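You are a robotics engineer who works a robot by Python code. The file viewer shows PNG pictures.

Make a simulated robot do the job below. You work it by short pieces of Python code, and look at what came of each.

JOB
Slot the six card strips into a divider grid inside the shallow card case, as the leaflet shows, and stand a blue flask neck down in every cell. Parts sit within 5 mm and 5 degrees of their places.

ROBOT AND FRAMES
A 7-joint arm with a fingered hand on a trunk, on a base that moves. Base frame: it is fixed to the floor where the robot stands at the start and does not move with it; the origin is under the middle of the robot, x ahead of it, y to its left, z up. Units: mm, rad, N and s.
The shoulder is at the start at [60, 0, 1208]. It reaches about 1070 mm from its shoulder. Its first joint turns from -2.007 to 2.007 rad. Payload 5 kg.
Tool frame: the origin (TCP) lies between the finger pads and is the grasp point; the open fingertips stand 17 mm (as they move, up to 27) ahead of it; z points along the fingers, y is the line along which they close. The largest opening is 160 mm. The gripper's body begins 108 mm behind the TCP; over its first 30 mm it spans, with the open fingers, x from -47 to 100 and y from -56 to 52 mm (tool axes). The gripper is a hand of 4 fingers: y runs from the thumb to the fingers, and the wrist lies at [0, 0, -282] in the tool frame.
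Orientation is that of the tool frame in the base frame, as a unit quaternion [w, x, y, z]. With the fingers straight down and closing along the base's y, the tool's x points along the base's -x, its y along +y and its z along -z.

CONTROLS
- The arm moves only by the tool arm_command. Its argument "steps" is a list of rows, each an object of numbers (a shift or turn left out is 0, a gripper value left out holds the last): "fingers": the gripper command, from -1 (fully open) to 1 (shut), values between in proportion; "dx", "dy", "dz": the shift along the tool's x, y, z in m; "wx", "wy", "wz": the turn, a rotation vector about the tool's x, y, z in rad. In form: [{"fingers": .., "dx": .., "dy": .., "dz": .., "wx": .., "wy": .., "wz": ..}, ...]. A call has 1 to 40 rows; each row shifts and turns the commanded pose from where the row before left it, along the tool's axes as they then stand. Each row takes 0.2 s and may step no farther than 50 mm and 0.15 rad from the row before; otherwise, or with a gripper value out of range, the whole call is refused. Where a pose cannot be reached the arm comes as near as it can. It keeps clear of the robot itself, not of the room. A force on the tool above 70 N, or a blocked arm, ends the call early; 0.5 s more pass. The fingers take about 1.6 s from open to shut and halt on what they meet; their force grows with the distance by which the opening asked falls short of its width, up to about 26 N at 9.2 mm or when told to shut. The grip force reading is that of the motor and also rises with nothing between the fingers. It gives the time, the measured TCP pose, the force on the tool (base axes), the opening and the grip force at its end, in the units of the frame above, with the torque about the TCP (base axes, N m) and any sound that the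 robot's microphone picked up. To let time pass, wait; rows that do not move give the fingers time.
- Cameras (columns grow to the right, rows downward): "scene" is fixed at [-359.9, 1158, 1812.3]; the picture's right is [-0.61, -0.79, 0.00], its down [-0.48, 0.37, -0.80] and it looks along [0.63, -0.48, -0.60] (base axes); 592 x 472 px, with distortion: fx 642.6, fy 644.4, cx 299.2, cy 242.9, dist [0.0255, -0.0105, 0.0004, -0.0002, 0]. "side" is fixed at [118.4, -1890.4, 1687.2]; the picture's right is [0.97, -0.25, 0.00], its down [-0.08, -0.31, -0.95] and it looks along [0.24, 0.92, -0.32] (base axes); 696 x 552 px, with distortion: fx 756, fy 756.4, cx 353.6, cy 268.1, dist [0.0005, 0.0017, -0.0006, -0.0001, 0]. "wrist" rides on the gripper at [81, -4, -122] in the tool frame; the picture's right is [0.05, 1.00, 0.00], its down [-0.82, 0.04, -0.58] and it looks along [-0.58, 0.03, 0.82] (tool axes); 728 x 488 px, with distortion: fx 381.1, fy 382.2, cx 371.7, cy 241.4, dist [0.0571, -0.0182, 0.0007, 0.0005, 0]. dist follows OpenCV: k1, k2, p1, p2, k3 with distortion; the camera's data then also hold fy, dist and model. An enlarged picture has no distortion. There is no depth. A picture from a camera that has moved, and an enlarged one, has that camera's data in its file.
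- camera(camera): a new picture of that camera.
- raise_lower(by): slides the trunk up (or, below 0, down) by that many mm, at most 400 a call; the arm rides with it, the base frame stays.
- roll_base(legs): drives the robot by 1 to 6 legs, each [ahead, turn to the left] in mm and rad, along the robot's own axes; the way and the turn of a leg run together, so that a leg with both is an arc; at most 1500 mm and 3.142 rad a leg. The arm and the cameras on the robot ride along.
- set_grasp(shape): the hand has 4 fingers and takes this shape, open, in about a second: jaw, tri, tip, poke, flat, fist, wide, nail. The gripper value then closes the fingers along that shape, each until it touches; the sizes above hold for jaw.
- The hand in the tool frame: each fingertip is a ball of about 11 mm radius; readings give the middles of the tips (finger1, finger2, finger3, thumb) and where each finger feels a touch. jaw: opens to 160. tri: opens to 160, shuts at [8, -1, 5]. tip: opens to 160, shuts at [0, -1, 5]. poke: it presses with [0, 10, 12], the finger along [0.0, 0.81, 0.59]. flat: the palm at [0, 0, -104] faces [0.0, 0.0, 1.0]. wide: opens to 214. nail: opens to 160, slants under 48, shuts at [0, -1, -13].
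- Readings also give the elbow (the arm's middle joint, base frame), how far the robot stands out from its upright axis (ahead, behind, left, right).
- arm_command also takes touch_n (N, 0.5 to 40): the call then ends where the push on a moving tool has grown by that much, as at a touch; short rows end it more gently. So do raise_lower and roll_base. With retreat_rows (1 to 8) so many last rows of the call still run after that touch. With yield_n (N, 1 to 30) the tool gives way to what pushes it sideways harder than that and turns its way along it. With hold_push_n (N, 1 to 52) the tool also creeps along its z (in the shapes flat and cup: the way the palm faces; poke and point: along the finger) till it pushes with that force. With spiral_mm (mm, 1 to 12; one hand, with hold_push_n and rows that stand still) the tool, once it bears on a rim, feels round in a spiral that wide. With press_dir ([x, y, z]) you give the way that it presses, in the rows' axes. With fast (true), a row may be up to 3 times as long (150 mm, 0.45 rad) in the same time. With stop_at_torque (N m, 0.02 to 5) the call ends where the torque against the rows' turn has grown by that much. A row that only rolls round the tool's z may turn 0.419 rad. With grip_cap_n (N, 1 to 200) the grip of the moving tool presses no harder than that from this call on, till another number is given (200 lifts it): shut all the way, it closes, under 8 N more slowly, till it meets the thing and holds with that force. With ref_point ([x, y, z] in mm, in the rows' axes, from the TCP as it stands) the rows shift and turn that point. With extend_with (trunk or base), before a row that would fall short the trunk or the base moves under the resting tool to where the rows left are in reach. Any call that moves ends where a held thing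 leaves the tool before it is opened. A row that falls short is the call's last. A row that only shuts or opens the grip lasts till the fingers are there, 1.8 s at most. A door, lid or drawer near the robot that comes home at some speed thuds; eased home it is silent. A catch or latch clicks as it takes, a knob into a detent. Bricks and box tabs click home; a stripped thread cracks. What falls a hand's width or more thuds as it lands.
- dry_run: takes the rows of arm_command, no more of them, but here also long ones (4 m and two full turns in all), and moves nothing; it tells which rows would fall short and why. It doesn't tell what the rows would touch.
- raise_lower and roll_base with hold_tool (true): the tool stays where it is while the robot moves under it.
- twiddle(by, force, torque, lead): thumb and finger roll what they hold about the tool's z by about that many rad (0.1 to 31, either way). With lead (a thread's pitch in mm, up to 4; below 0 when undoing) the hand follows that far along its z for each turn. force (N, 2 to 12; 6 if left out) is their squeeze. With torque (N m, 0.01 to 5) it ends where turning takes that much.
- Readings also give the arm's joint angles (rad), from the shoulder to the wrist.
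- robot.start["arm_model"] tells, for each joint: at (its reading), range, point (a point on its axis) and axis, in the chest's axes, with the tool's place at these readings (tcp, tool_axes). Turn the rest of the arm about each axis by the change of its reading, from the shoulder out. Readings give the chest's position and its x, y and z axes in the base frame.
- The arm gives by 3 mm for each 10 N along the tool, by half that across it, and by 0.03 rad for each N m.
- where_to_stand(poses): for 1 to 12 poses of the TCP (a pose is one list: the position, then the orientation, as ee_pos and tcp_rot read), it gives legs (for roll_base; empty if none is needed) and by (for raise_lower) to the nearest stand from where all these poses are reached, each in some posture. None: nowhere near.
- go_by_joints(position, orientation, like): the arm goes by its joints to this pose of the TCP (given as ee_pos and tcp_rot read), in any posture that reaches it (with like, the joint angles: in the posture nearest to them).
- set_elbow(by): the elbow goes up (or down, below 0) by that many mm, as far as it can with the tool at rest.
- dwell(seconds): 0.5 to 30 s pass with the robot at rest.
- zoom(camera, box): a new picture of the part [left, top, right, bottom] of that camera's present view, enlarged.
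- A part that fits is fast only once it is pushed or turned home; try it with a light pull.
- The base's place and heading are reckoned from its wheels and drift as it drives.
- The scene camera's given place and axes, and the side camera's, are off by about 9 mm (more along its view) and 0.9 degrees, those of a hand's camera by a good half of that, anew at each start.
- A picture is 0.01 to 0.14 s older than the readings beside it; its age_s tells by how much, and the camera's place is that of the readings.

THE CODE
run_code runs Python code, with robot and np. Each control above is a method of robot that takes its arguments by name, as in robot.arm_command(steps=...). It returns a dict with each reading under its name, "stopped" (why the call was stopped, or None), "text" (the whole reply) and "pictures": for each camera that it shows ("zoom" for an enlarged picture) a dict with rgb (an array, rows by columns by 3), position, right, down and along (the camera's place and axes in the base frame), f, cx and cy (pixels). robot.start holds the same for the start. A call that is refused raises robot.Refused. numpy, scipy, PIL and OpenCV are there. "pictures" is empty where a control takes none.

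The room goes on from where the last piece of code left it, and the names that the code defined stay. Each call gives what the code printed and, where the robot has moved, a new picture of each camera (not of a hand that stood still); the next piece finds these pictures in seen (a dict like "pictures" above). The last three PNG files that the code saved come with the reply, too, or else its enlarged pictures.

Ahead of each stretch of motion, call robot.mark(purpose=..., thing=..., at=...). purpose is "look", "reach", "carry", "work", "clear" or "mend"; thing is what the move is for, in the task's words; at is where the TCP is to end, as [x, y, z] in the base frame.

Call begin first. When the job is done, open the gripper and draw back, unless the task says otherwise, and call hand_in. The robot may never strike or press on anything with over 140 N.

Request:
begin()

```text
The code runs in /workdir/runs/start0.
time: 0.0
ee_pos: [388.2, -338.7, 1155.7]
tcp_rot: [0.0, 0.0, 1.0, 0.0]
force: [-0.6, 0.1, -0.8]
moment: [-0.02, 0.0, 0.03]
opening: 160.0
grip_force: 0.0
shape: jaw
fingertips: [[29.5, 90.1, 6.3], [0.0, 89.8, 6.9], [-29.5, 89.7, 7.7], [0.2, -92.3, 4.3]]
joint angles: [1.492, 0.227, 0.784, 1.881, -0.545, 1.302, -2.574]
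elbow: [97.3, -112.4, 1577.4]
trunk travel left (down, up): [-817.0, 173.0]
robot x, y, heading: [-1.0, 0.3, 0.002]
stands out: [455.0, 302.0, 345.0, 446.0]
chest position: [0.9, 0.4, 1209.0]
chest axes: [[1.0, 0.0, 0.0], [0.0, 1.0, 0.0], [0.0, 0.0, 1.0]]
at 0 s; pictures: scene, wrist, side
```

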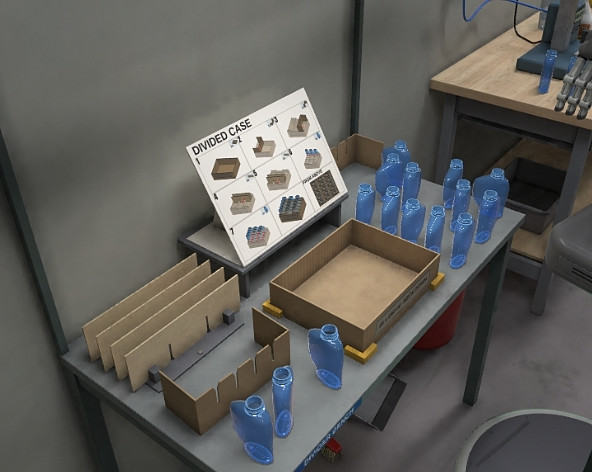

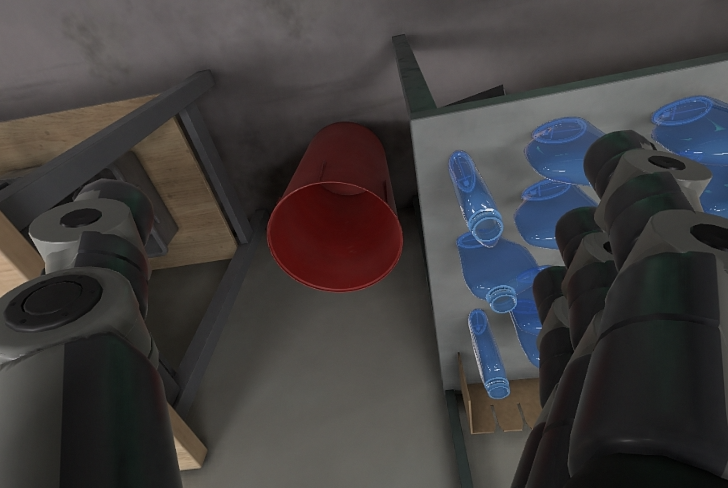

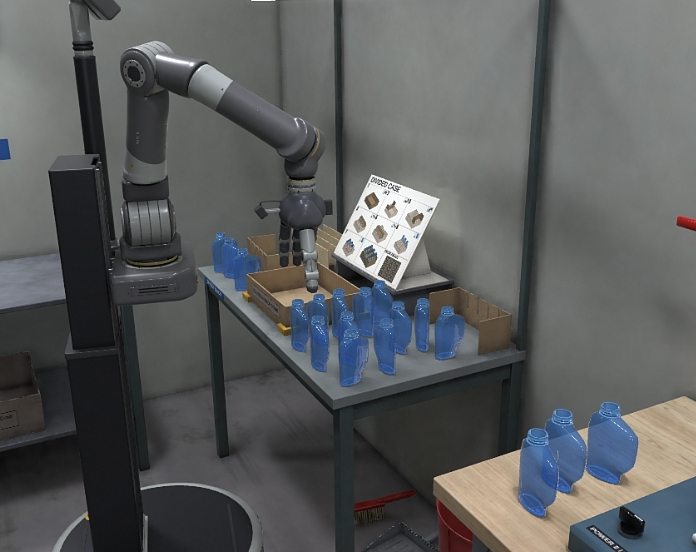

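```python
from PIL import Image
import cv2, json
def save(p,name):
    Image.fromarray(p['rgb']).save(name)
r=robot.zoom(camera='scene',box=[180,80,360,275])
print(r['text'])
p=r['pictures']['zoom']; print(p['rgb'].shape, {k:v for k,v in p.items() if k!='rgb'})
save(p,'a.png')
print(robot.start.keys())
print(robot.start['arm_model'])
```

```text
2.45 times; it has an f, cx and cy of its own
(476, 592, 3) {'position': array([-359.9, 1158. , 1812.3]), 'right': array([-0.6076, -0.7942,  0.    ]), 'down': array([-0.479 ,  0.3665, -0.7976]), 'along': array([ 0.6335, -0.4847, -0.6031]), 'f': 1575.8, 'cx': 367.3, 'cy': 397.7, 'age_s': 0.046}
dict_keys(['stopped', 'text', 'time', 'ee_pos', 'tcp_rot', 'force', 'moment', 'opening', 'grip_force', 'shape', 'fingertips', 'joint angles', 'elbow', 'trunk travel left (down, up)', 'robot x, y, heading', 'stands out', 'chest position', 'chest axes', 'pictures', 'arm_model'])
{'at': [1.49226, 0.22759, 0.784, 1.88059, -0.54402, 1.30202, -2.57401], 'range': [[-1.95477, 1.95477], [-0.31416, 2.70526], [-2.56563, 2.56563], [0.03491, 2.56563], [-2.86234, 2.86234], [-2.86234, 2.86234], [-3.00197, 3.00197]], 'point': [[60.0, 0.1, -99.9], [60.0, 0.1, 0.1], [62.0, -26.1, 113.1], [96.8, -112.0, 370.7], [196.8, -195.2, 348.9], [388.3, -337.8, 228.8], [388.3, -337.9, 158.8]], 'axis': [[0.0, 0.0, -1.0], [0.9969, 0.0785, 0.0], [0.0177, -0.225, 0.9742], [0.6519, 0.7414, 0.1594], [0.7166, -0.5336, -0.4492], [0.7303, 0.4649, -0.5006], [-0.0002, -0.0005, -1.0]], 'slides': [False, False, False, False, False, False, False], 'tcp': [388.3, -338.0, -52.9], 'tool_axes': [[-1.0, 0.0006, 0.0002], [0.0006, 1.0, -0.0005], [-0.0002, -0.0005, -1.0]]}
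at 0 s; pictures: a.png
```

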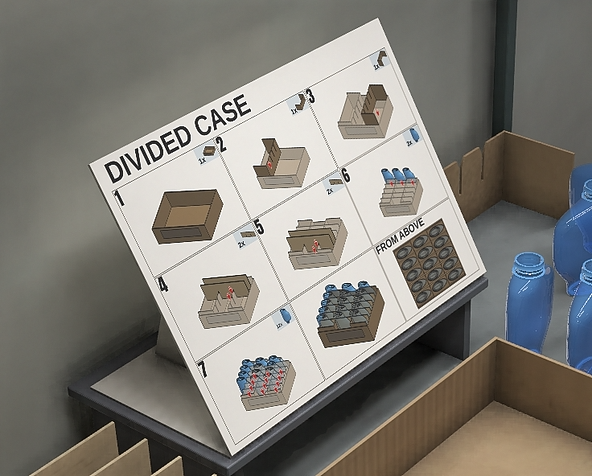

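```python
def zoom(cam,box,name=None,scale=1):
    r=robot.zoom(camera=cam,box=box)
    p=r['pictures']['zoom']
    if name:
        im=Image.fromarray(p['rgb'])
        if scale!=1: im=im.resize((int(im.width*scale),int(im.height*scale)),Image.LANCZOS)
        im.save(name)
    return p
z1=zoom('scene',[235,95,335,175],'a.png',2)
z2=zoom('scene',[195,135,295,215],'b.png',2)
z3=zoom('scene',[255,145,355,225],'c.png',2)
```

```text
at 0 s; pictures: a.png, b.png, c.png
```

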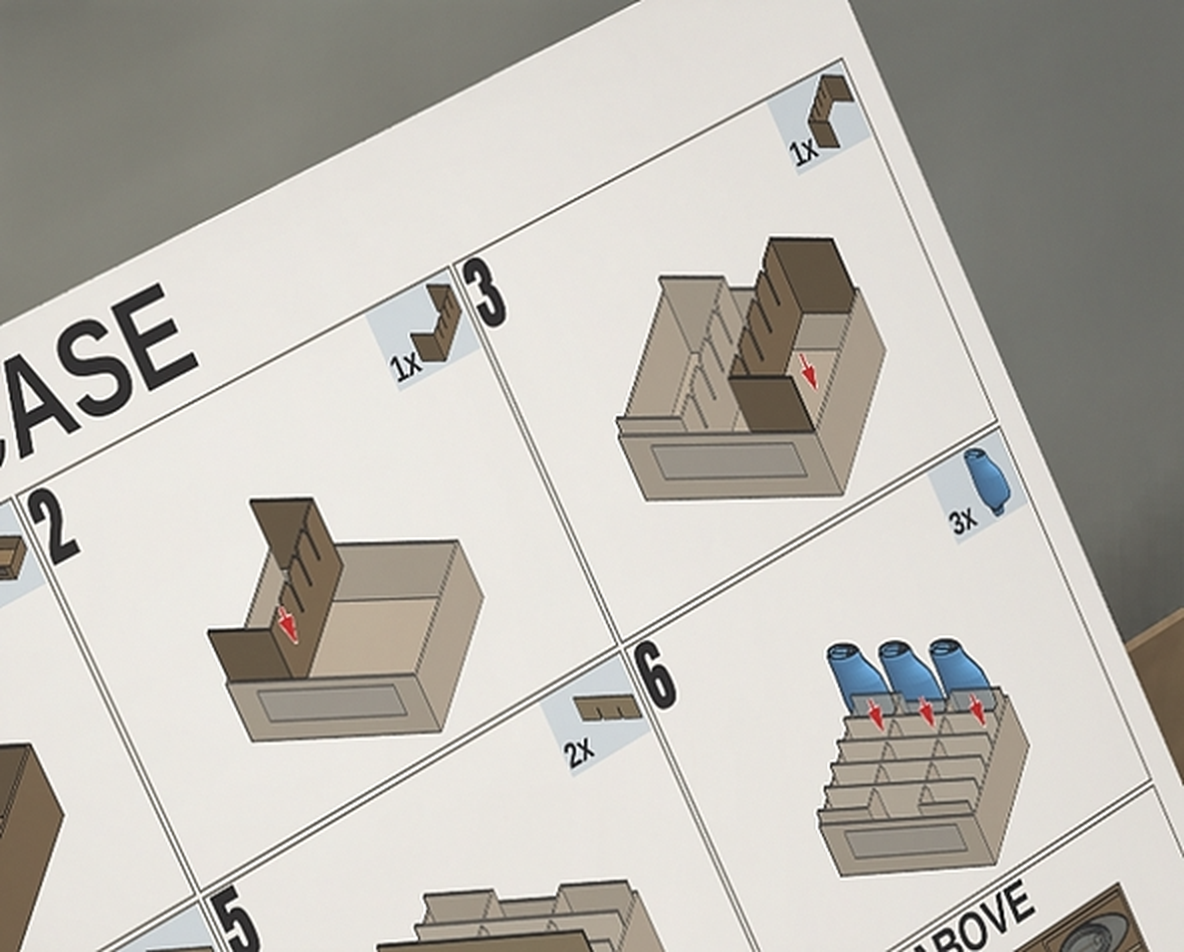

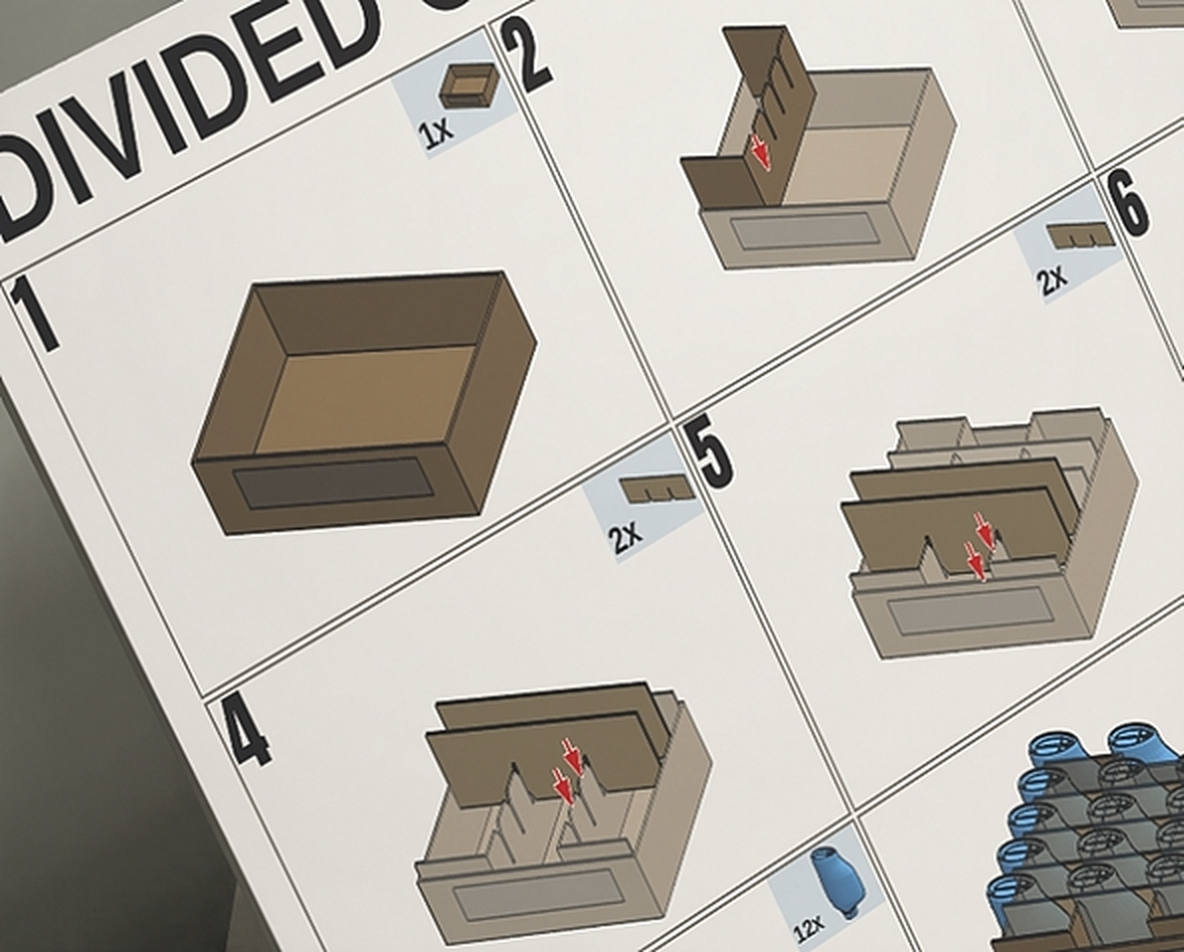

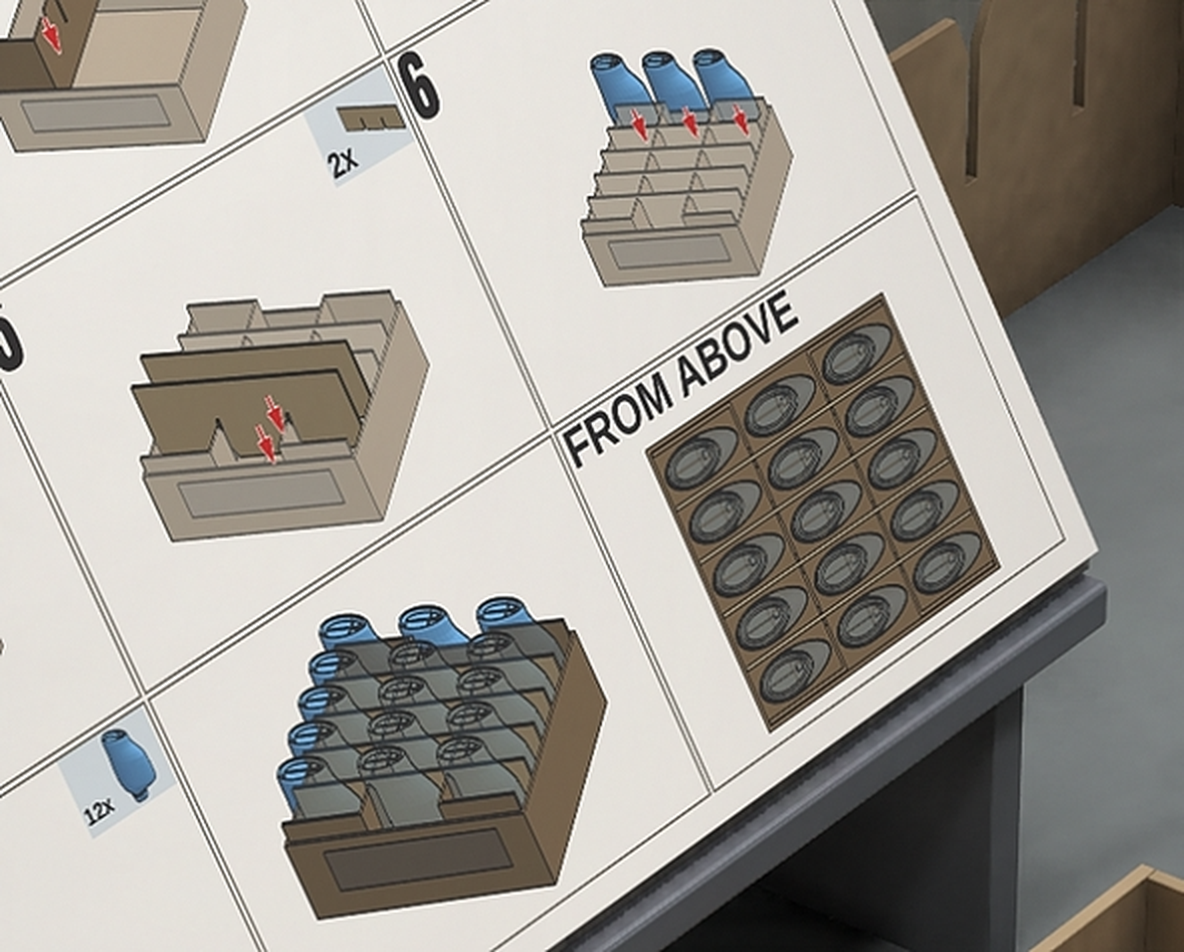

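```python
z4=zoom('scene',[70,240,300,440],'a.png',2)
z5=zoom('scene',[250,200,460,375],'b.png',2)
z6=zoom('scene',[330,120,530,280],'c.png',2)
```

```text
at 0 s; pictures: a.png, b.png, c.png
```

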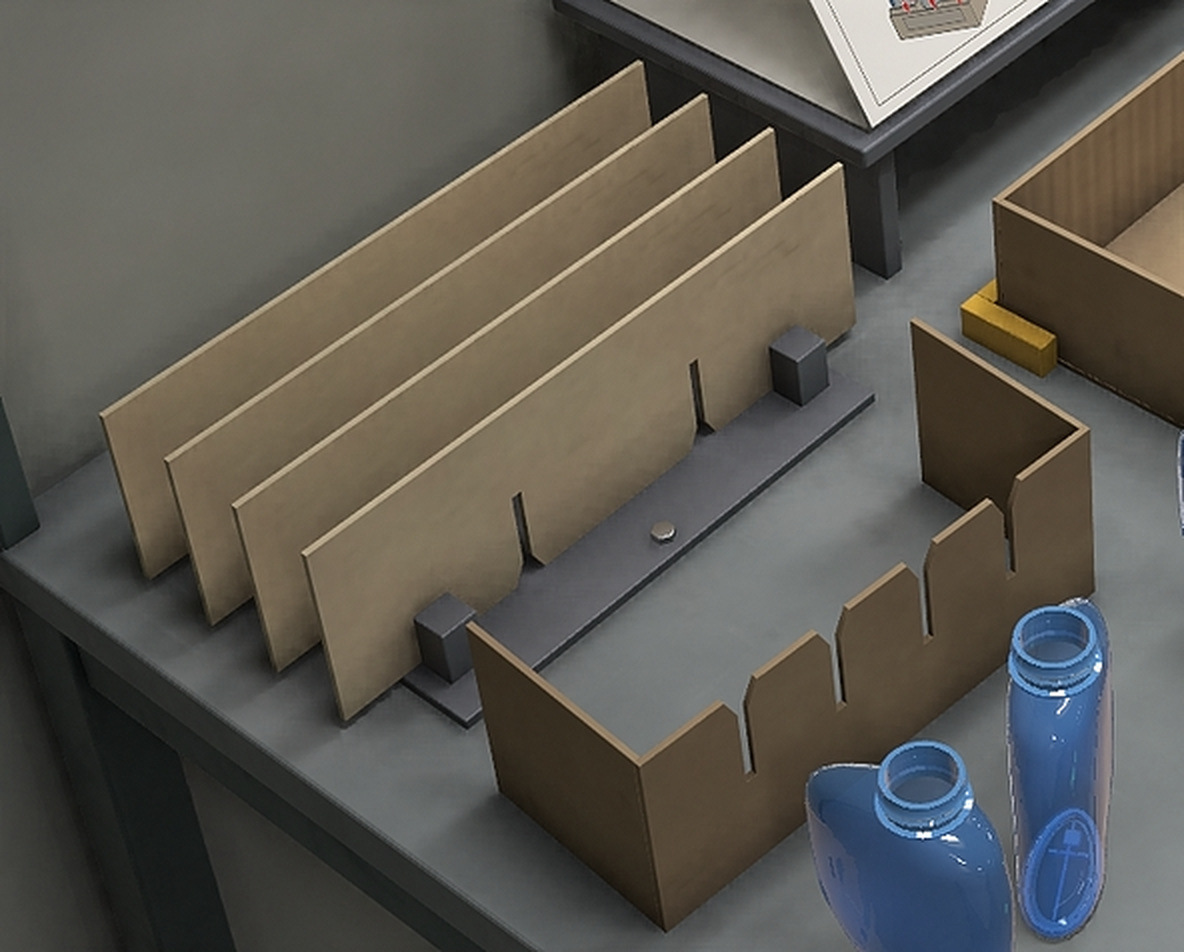

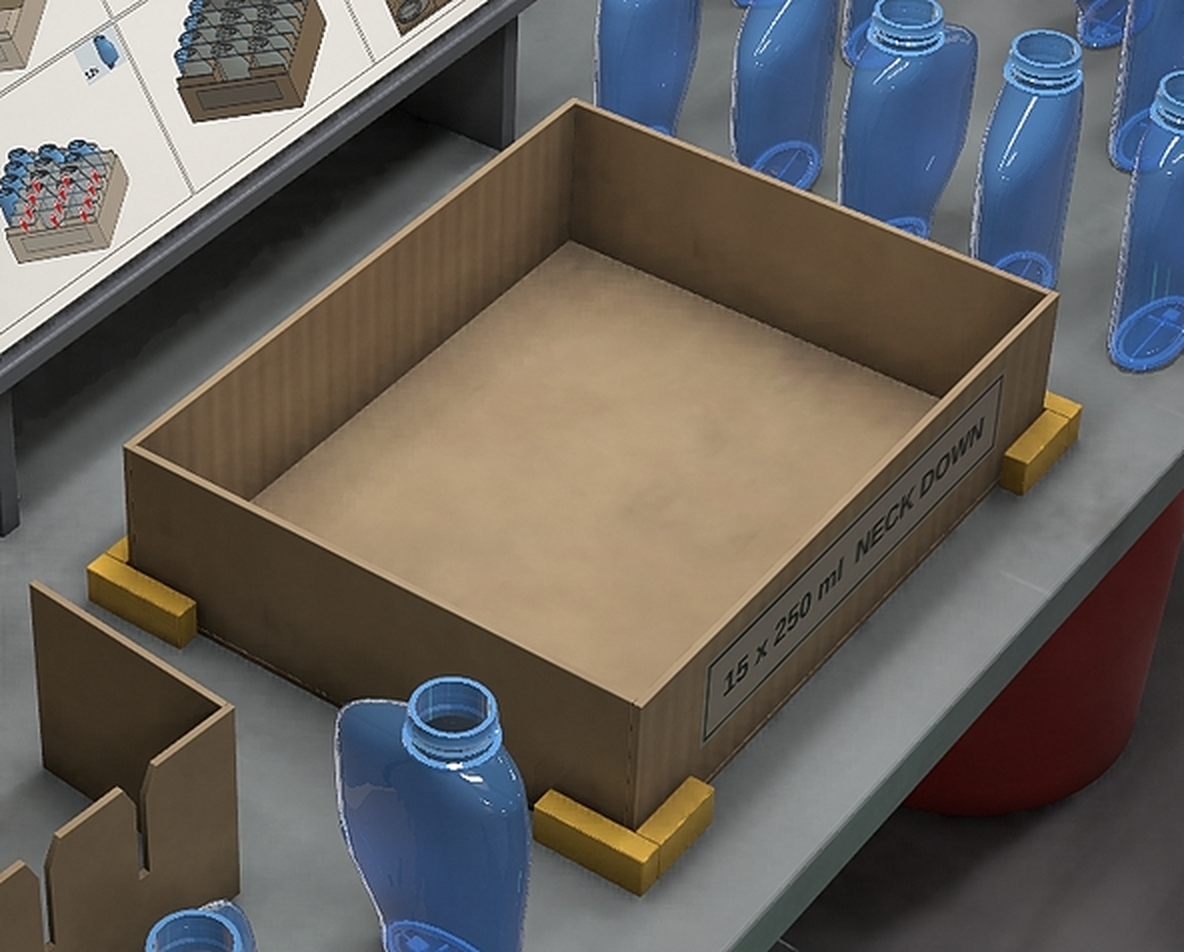

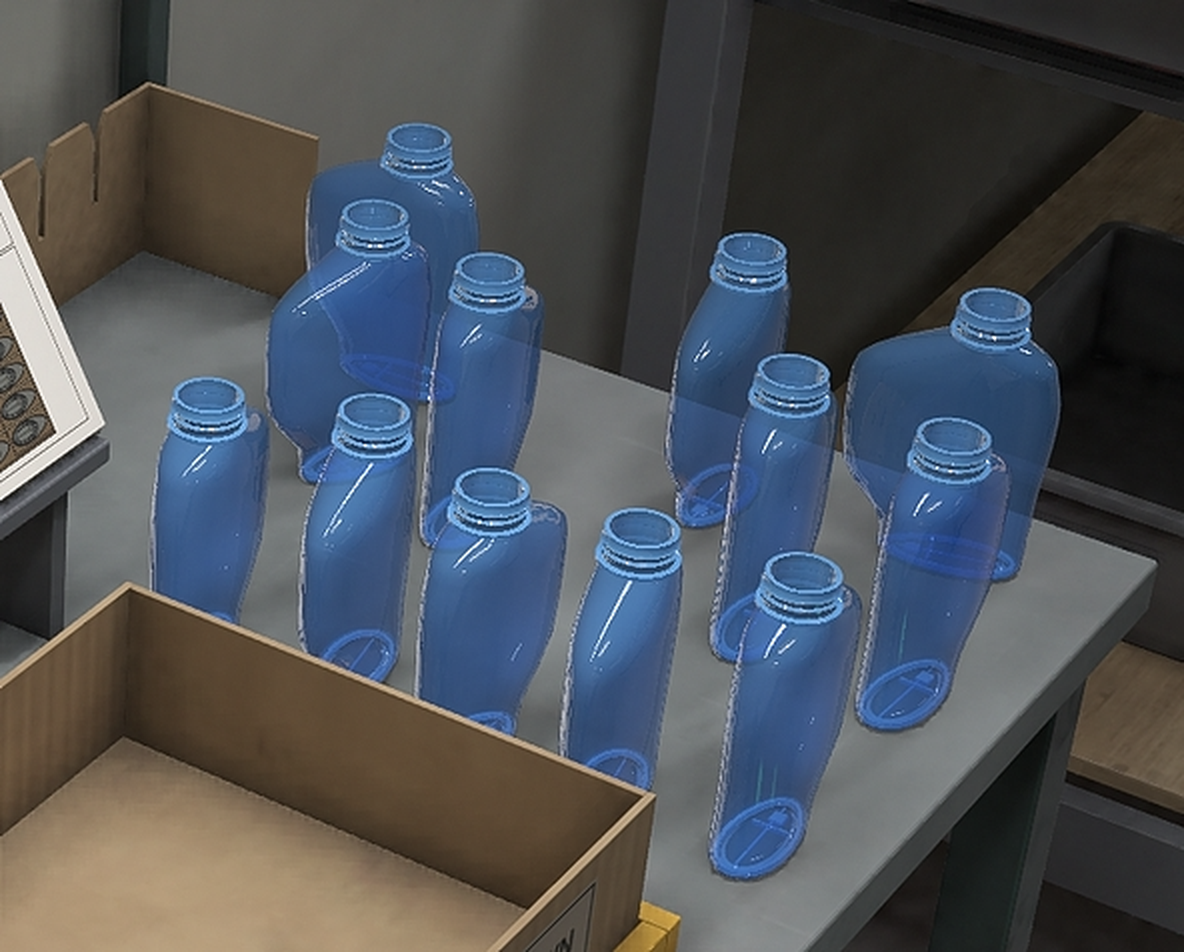

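```python
z7=zoom('side',[270,260,530,420],'a.png',2)
z8=zoom('side',[190,200,370,345],'b.png',2)
z9=zoom('side',[325,170,450,295],'c.png',2)
```

```text
at 0 s; pictures: a.png, b.png, c.png
```

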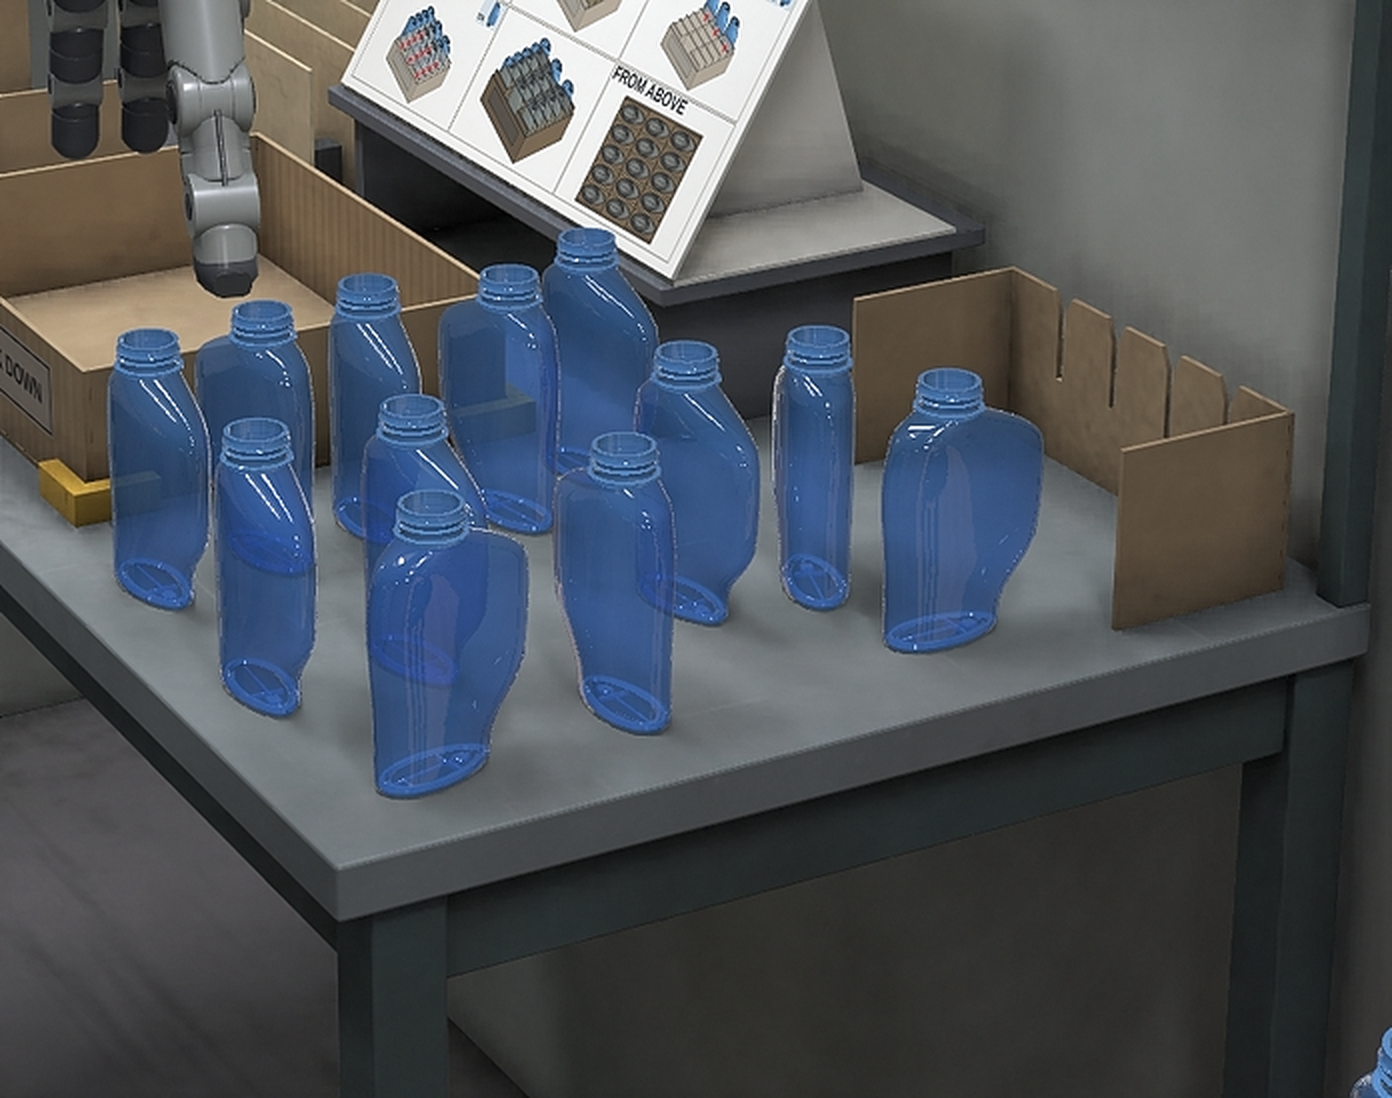

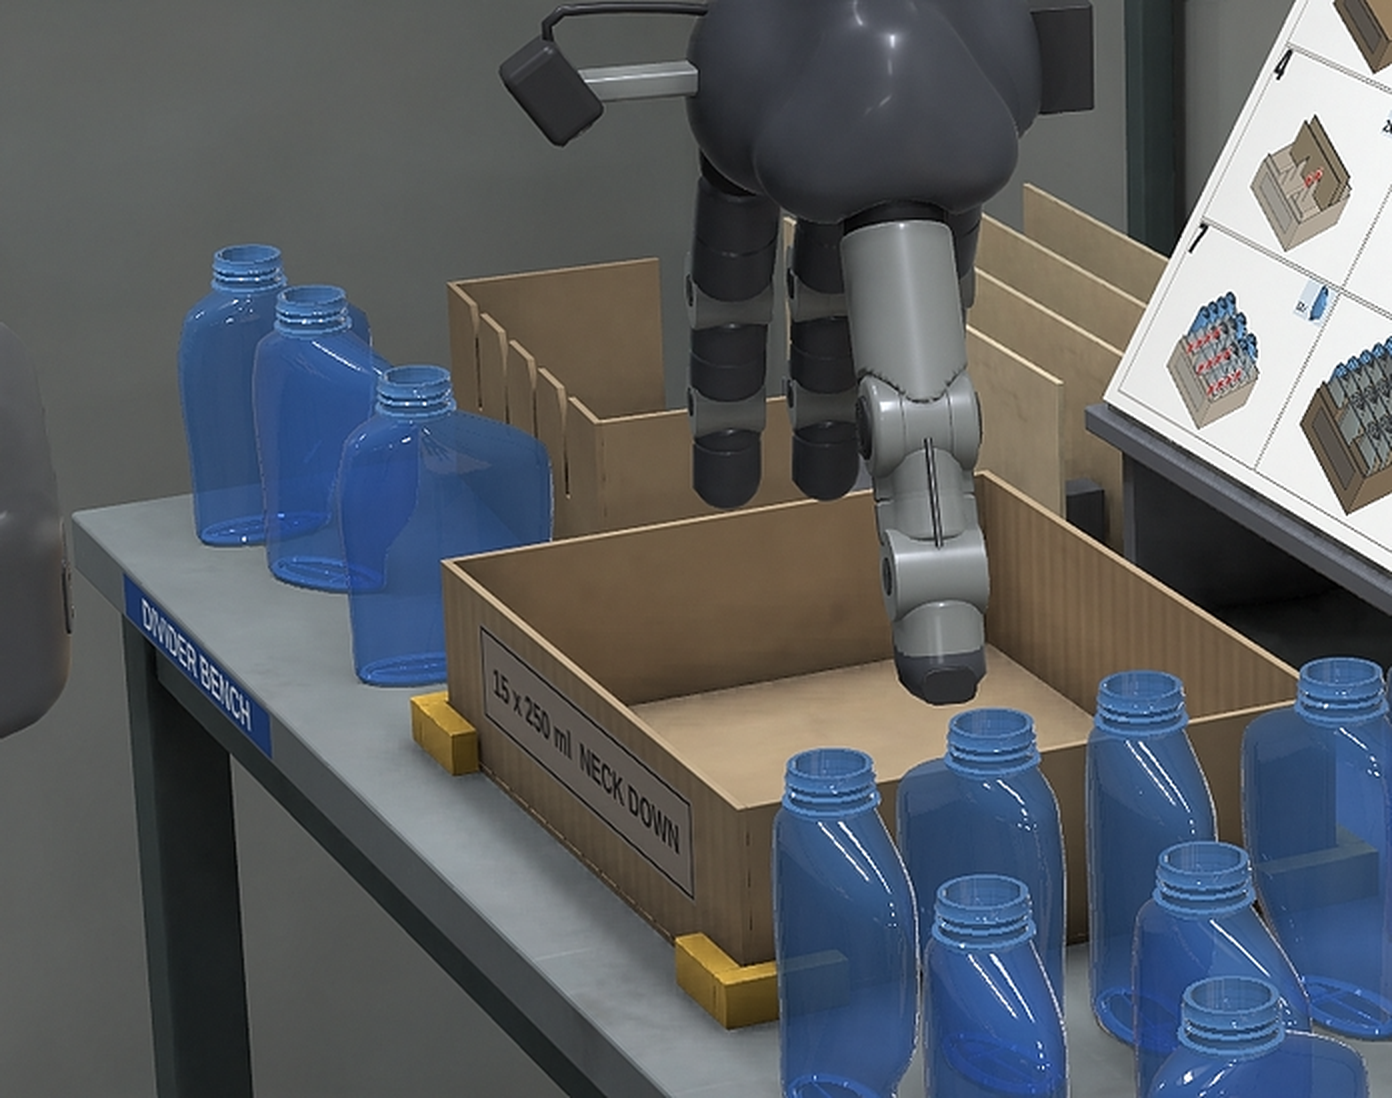

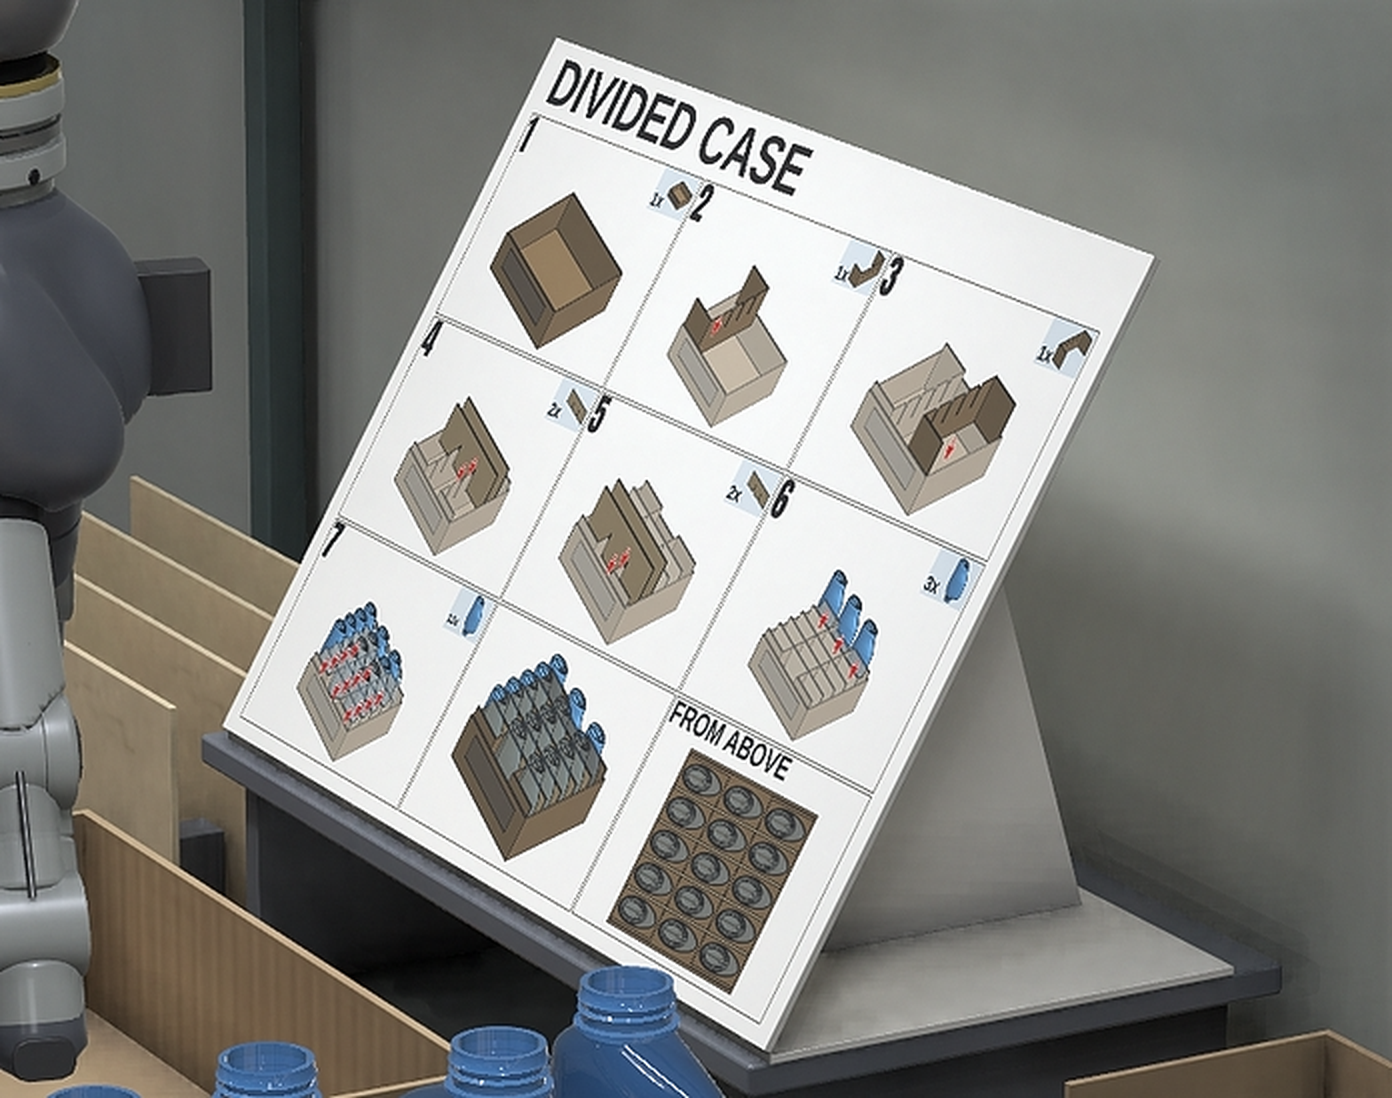

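```python
import pickle, os
from scipy.spatial.transform import Rotation as Rot, Slerp
from scipy.optimize import least_squares
np.set_printoptions(precision=2,suppress=True,linewidth=160)
def q2R(q): return Rot.from_quat([q[1],q[2],q[3],q[0]]).as_matrix()
def R2q(R):
    x,y,z,w=Rot.from_matrix(R).as_quat(); return [float(w),float(x),float(y),float(z)]
last=robot.start
PICS={}
def Z(key,cam,box,name=None,scale=2):
    r=robot.zoom(camera=cam,box=[float(b) for b in box])
    p=dict(r['pictures']['zoom']); p['cam']=cam; p['scale']=scale
    p['ee']=np.array(last['ee_pos'],float); p['eR']=q2R(last['tcp_rot'])
    PICS[key]=p
    if name:
        im=Image.fromarray(p['rgb'])
        if scale!=1: im=im.resize((int(im.width*scale),int(im.height*scale)),Image.LANCZOS)
        im.save(name)
    return p
print(r.keys())
for k,p in robot.start['pictures'].items():
    print(k,{a:b for a,b in p.items() if a!='rgb'})
for k,p,c in [('z4',z4,'scene'),('z5',z5,'scene'),('z6',z6,'scene'),('z7',z7,'side'),('z8',z8,'side'),('z9',z9,'side'),('z1',z1,'scene'),('z2',z2,'scene'),('z3',z3,'scene')]:
    p=dict(p); p['cam']=c; p['scale']=2; PICS[k]=p
Z('w1','wrist',[390,60,728,286],'a.png')
Z('w2','wrist',[340,230,640,450],'b.png')
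Z('w0','wrist',[0,0,728,488],'c.png')
print({a:b for a,b in PICS['w1'].items() if a!='rgb'})
```

```text
dict_keys(['stopped', 'text', '2.45 times; it has an f, cx and cy of its own', 'pictures'])
scene {'position': array([-359.9, 1158. , 1812.3]), 'right': array([-0.61, -0.79,  0.  ]), 'down': array([-0.48,  0.37, -0.8 ]), 'along': array([ 0.63, -0.48, -0.6 ]), 'f': 642.6, 'cx': 299.2, 'cy': 242.9, 'fy': 644.4, 'dist': array([ 0.03, -0.01,  0.  , -0.  ,  0.  ]), 'model': 'radial', 'age_s': 0.046}
wrist {'position': array([ 307.1, -340.5, 1278.8]), 'right': array([-0.05,  1.  , -0.  ]), 'down': array([0.82, 0.04, 0.58]), 'along': array([ 0.58,  0.03, -0.82]), 'f': 381.1, 'cx': 371.7, 'cy': 241.4, 'fy': 382.2, 'dist': array([ 0.06, -0.02,  0.  ,  0.  ,  0.  ]), 'model': 'radial', 'age_s': 0.032}
side {'position': array([  118.4, -1890.4,  1687.2]), 'right': array([ 0.97, -0.25,  0.  ]), 'down': array([-0.08, -0.31, -0.95]), 'along': array([ 0.24,  0.92, -0.32]), 'f': 756.0, 'cx': 353.6, 'cy': 268.1, 'fy': 756.4, 'dist': array([ 0.,  0., -0., -0.,  0.]), 'model': 'radial', 'age_s': 0.018}
{'position': array([ 307.1, -340.5, 1278.8]), 'right': array([-0.05,  1.  , -0.  ]), 'down': array([0.82, 0.04, 0.58]), 'along': array([ 0.58,  0.03, -0.82]), 'f': 828.0, 'cx': -29.3, 'cy': 388.6, 'age_s': 0.032, 'cam': 'wrist', 'scale': 2, 'ee': array([ 388.2, -338.7, 1155.7]), 'eR': array([[-1.,  0.,  0.],
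       [ 0.,  1.,  0.],
       [ 0.,  0., -1.]])}
at 0 s; pictures: a.png, b.png, c.png
```

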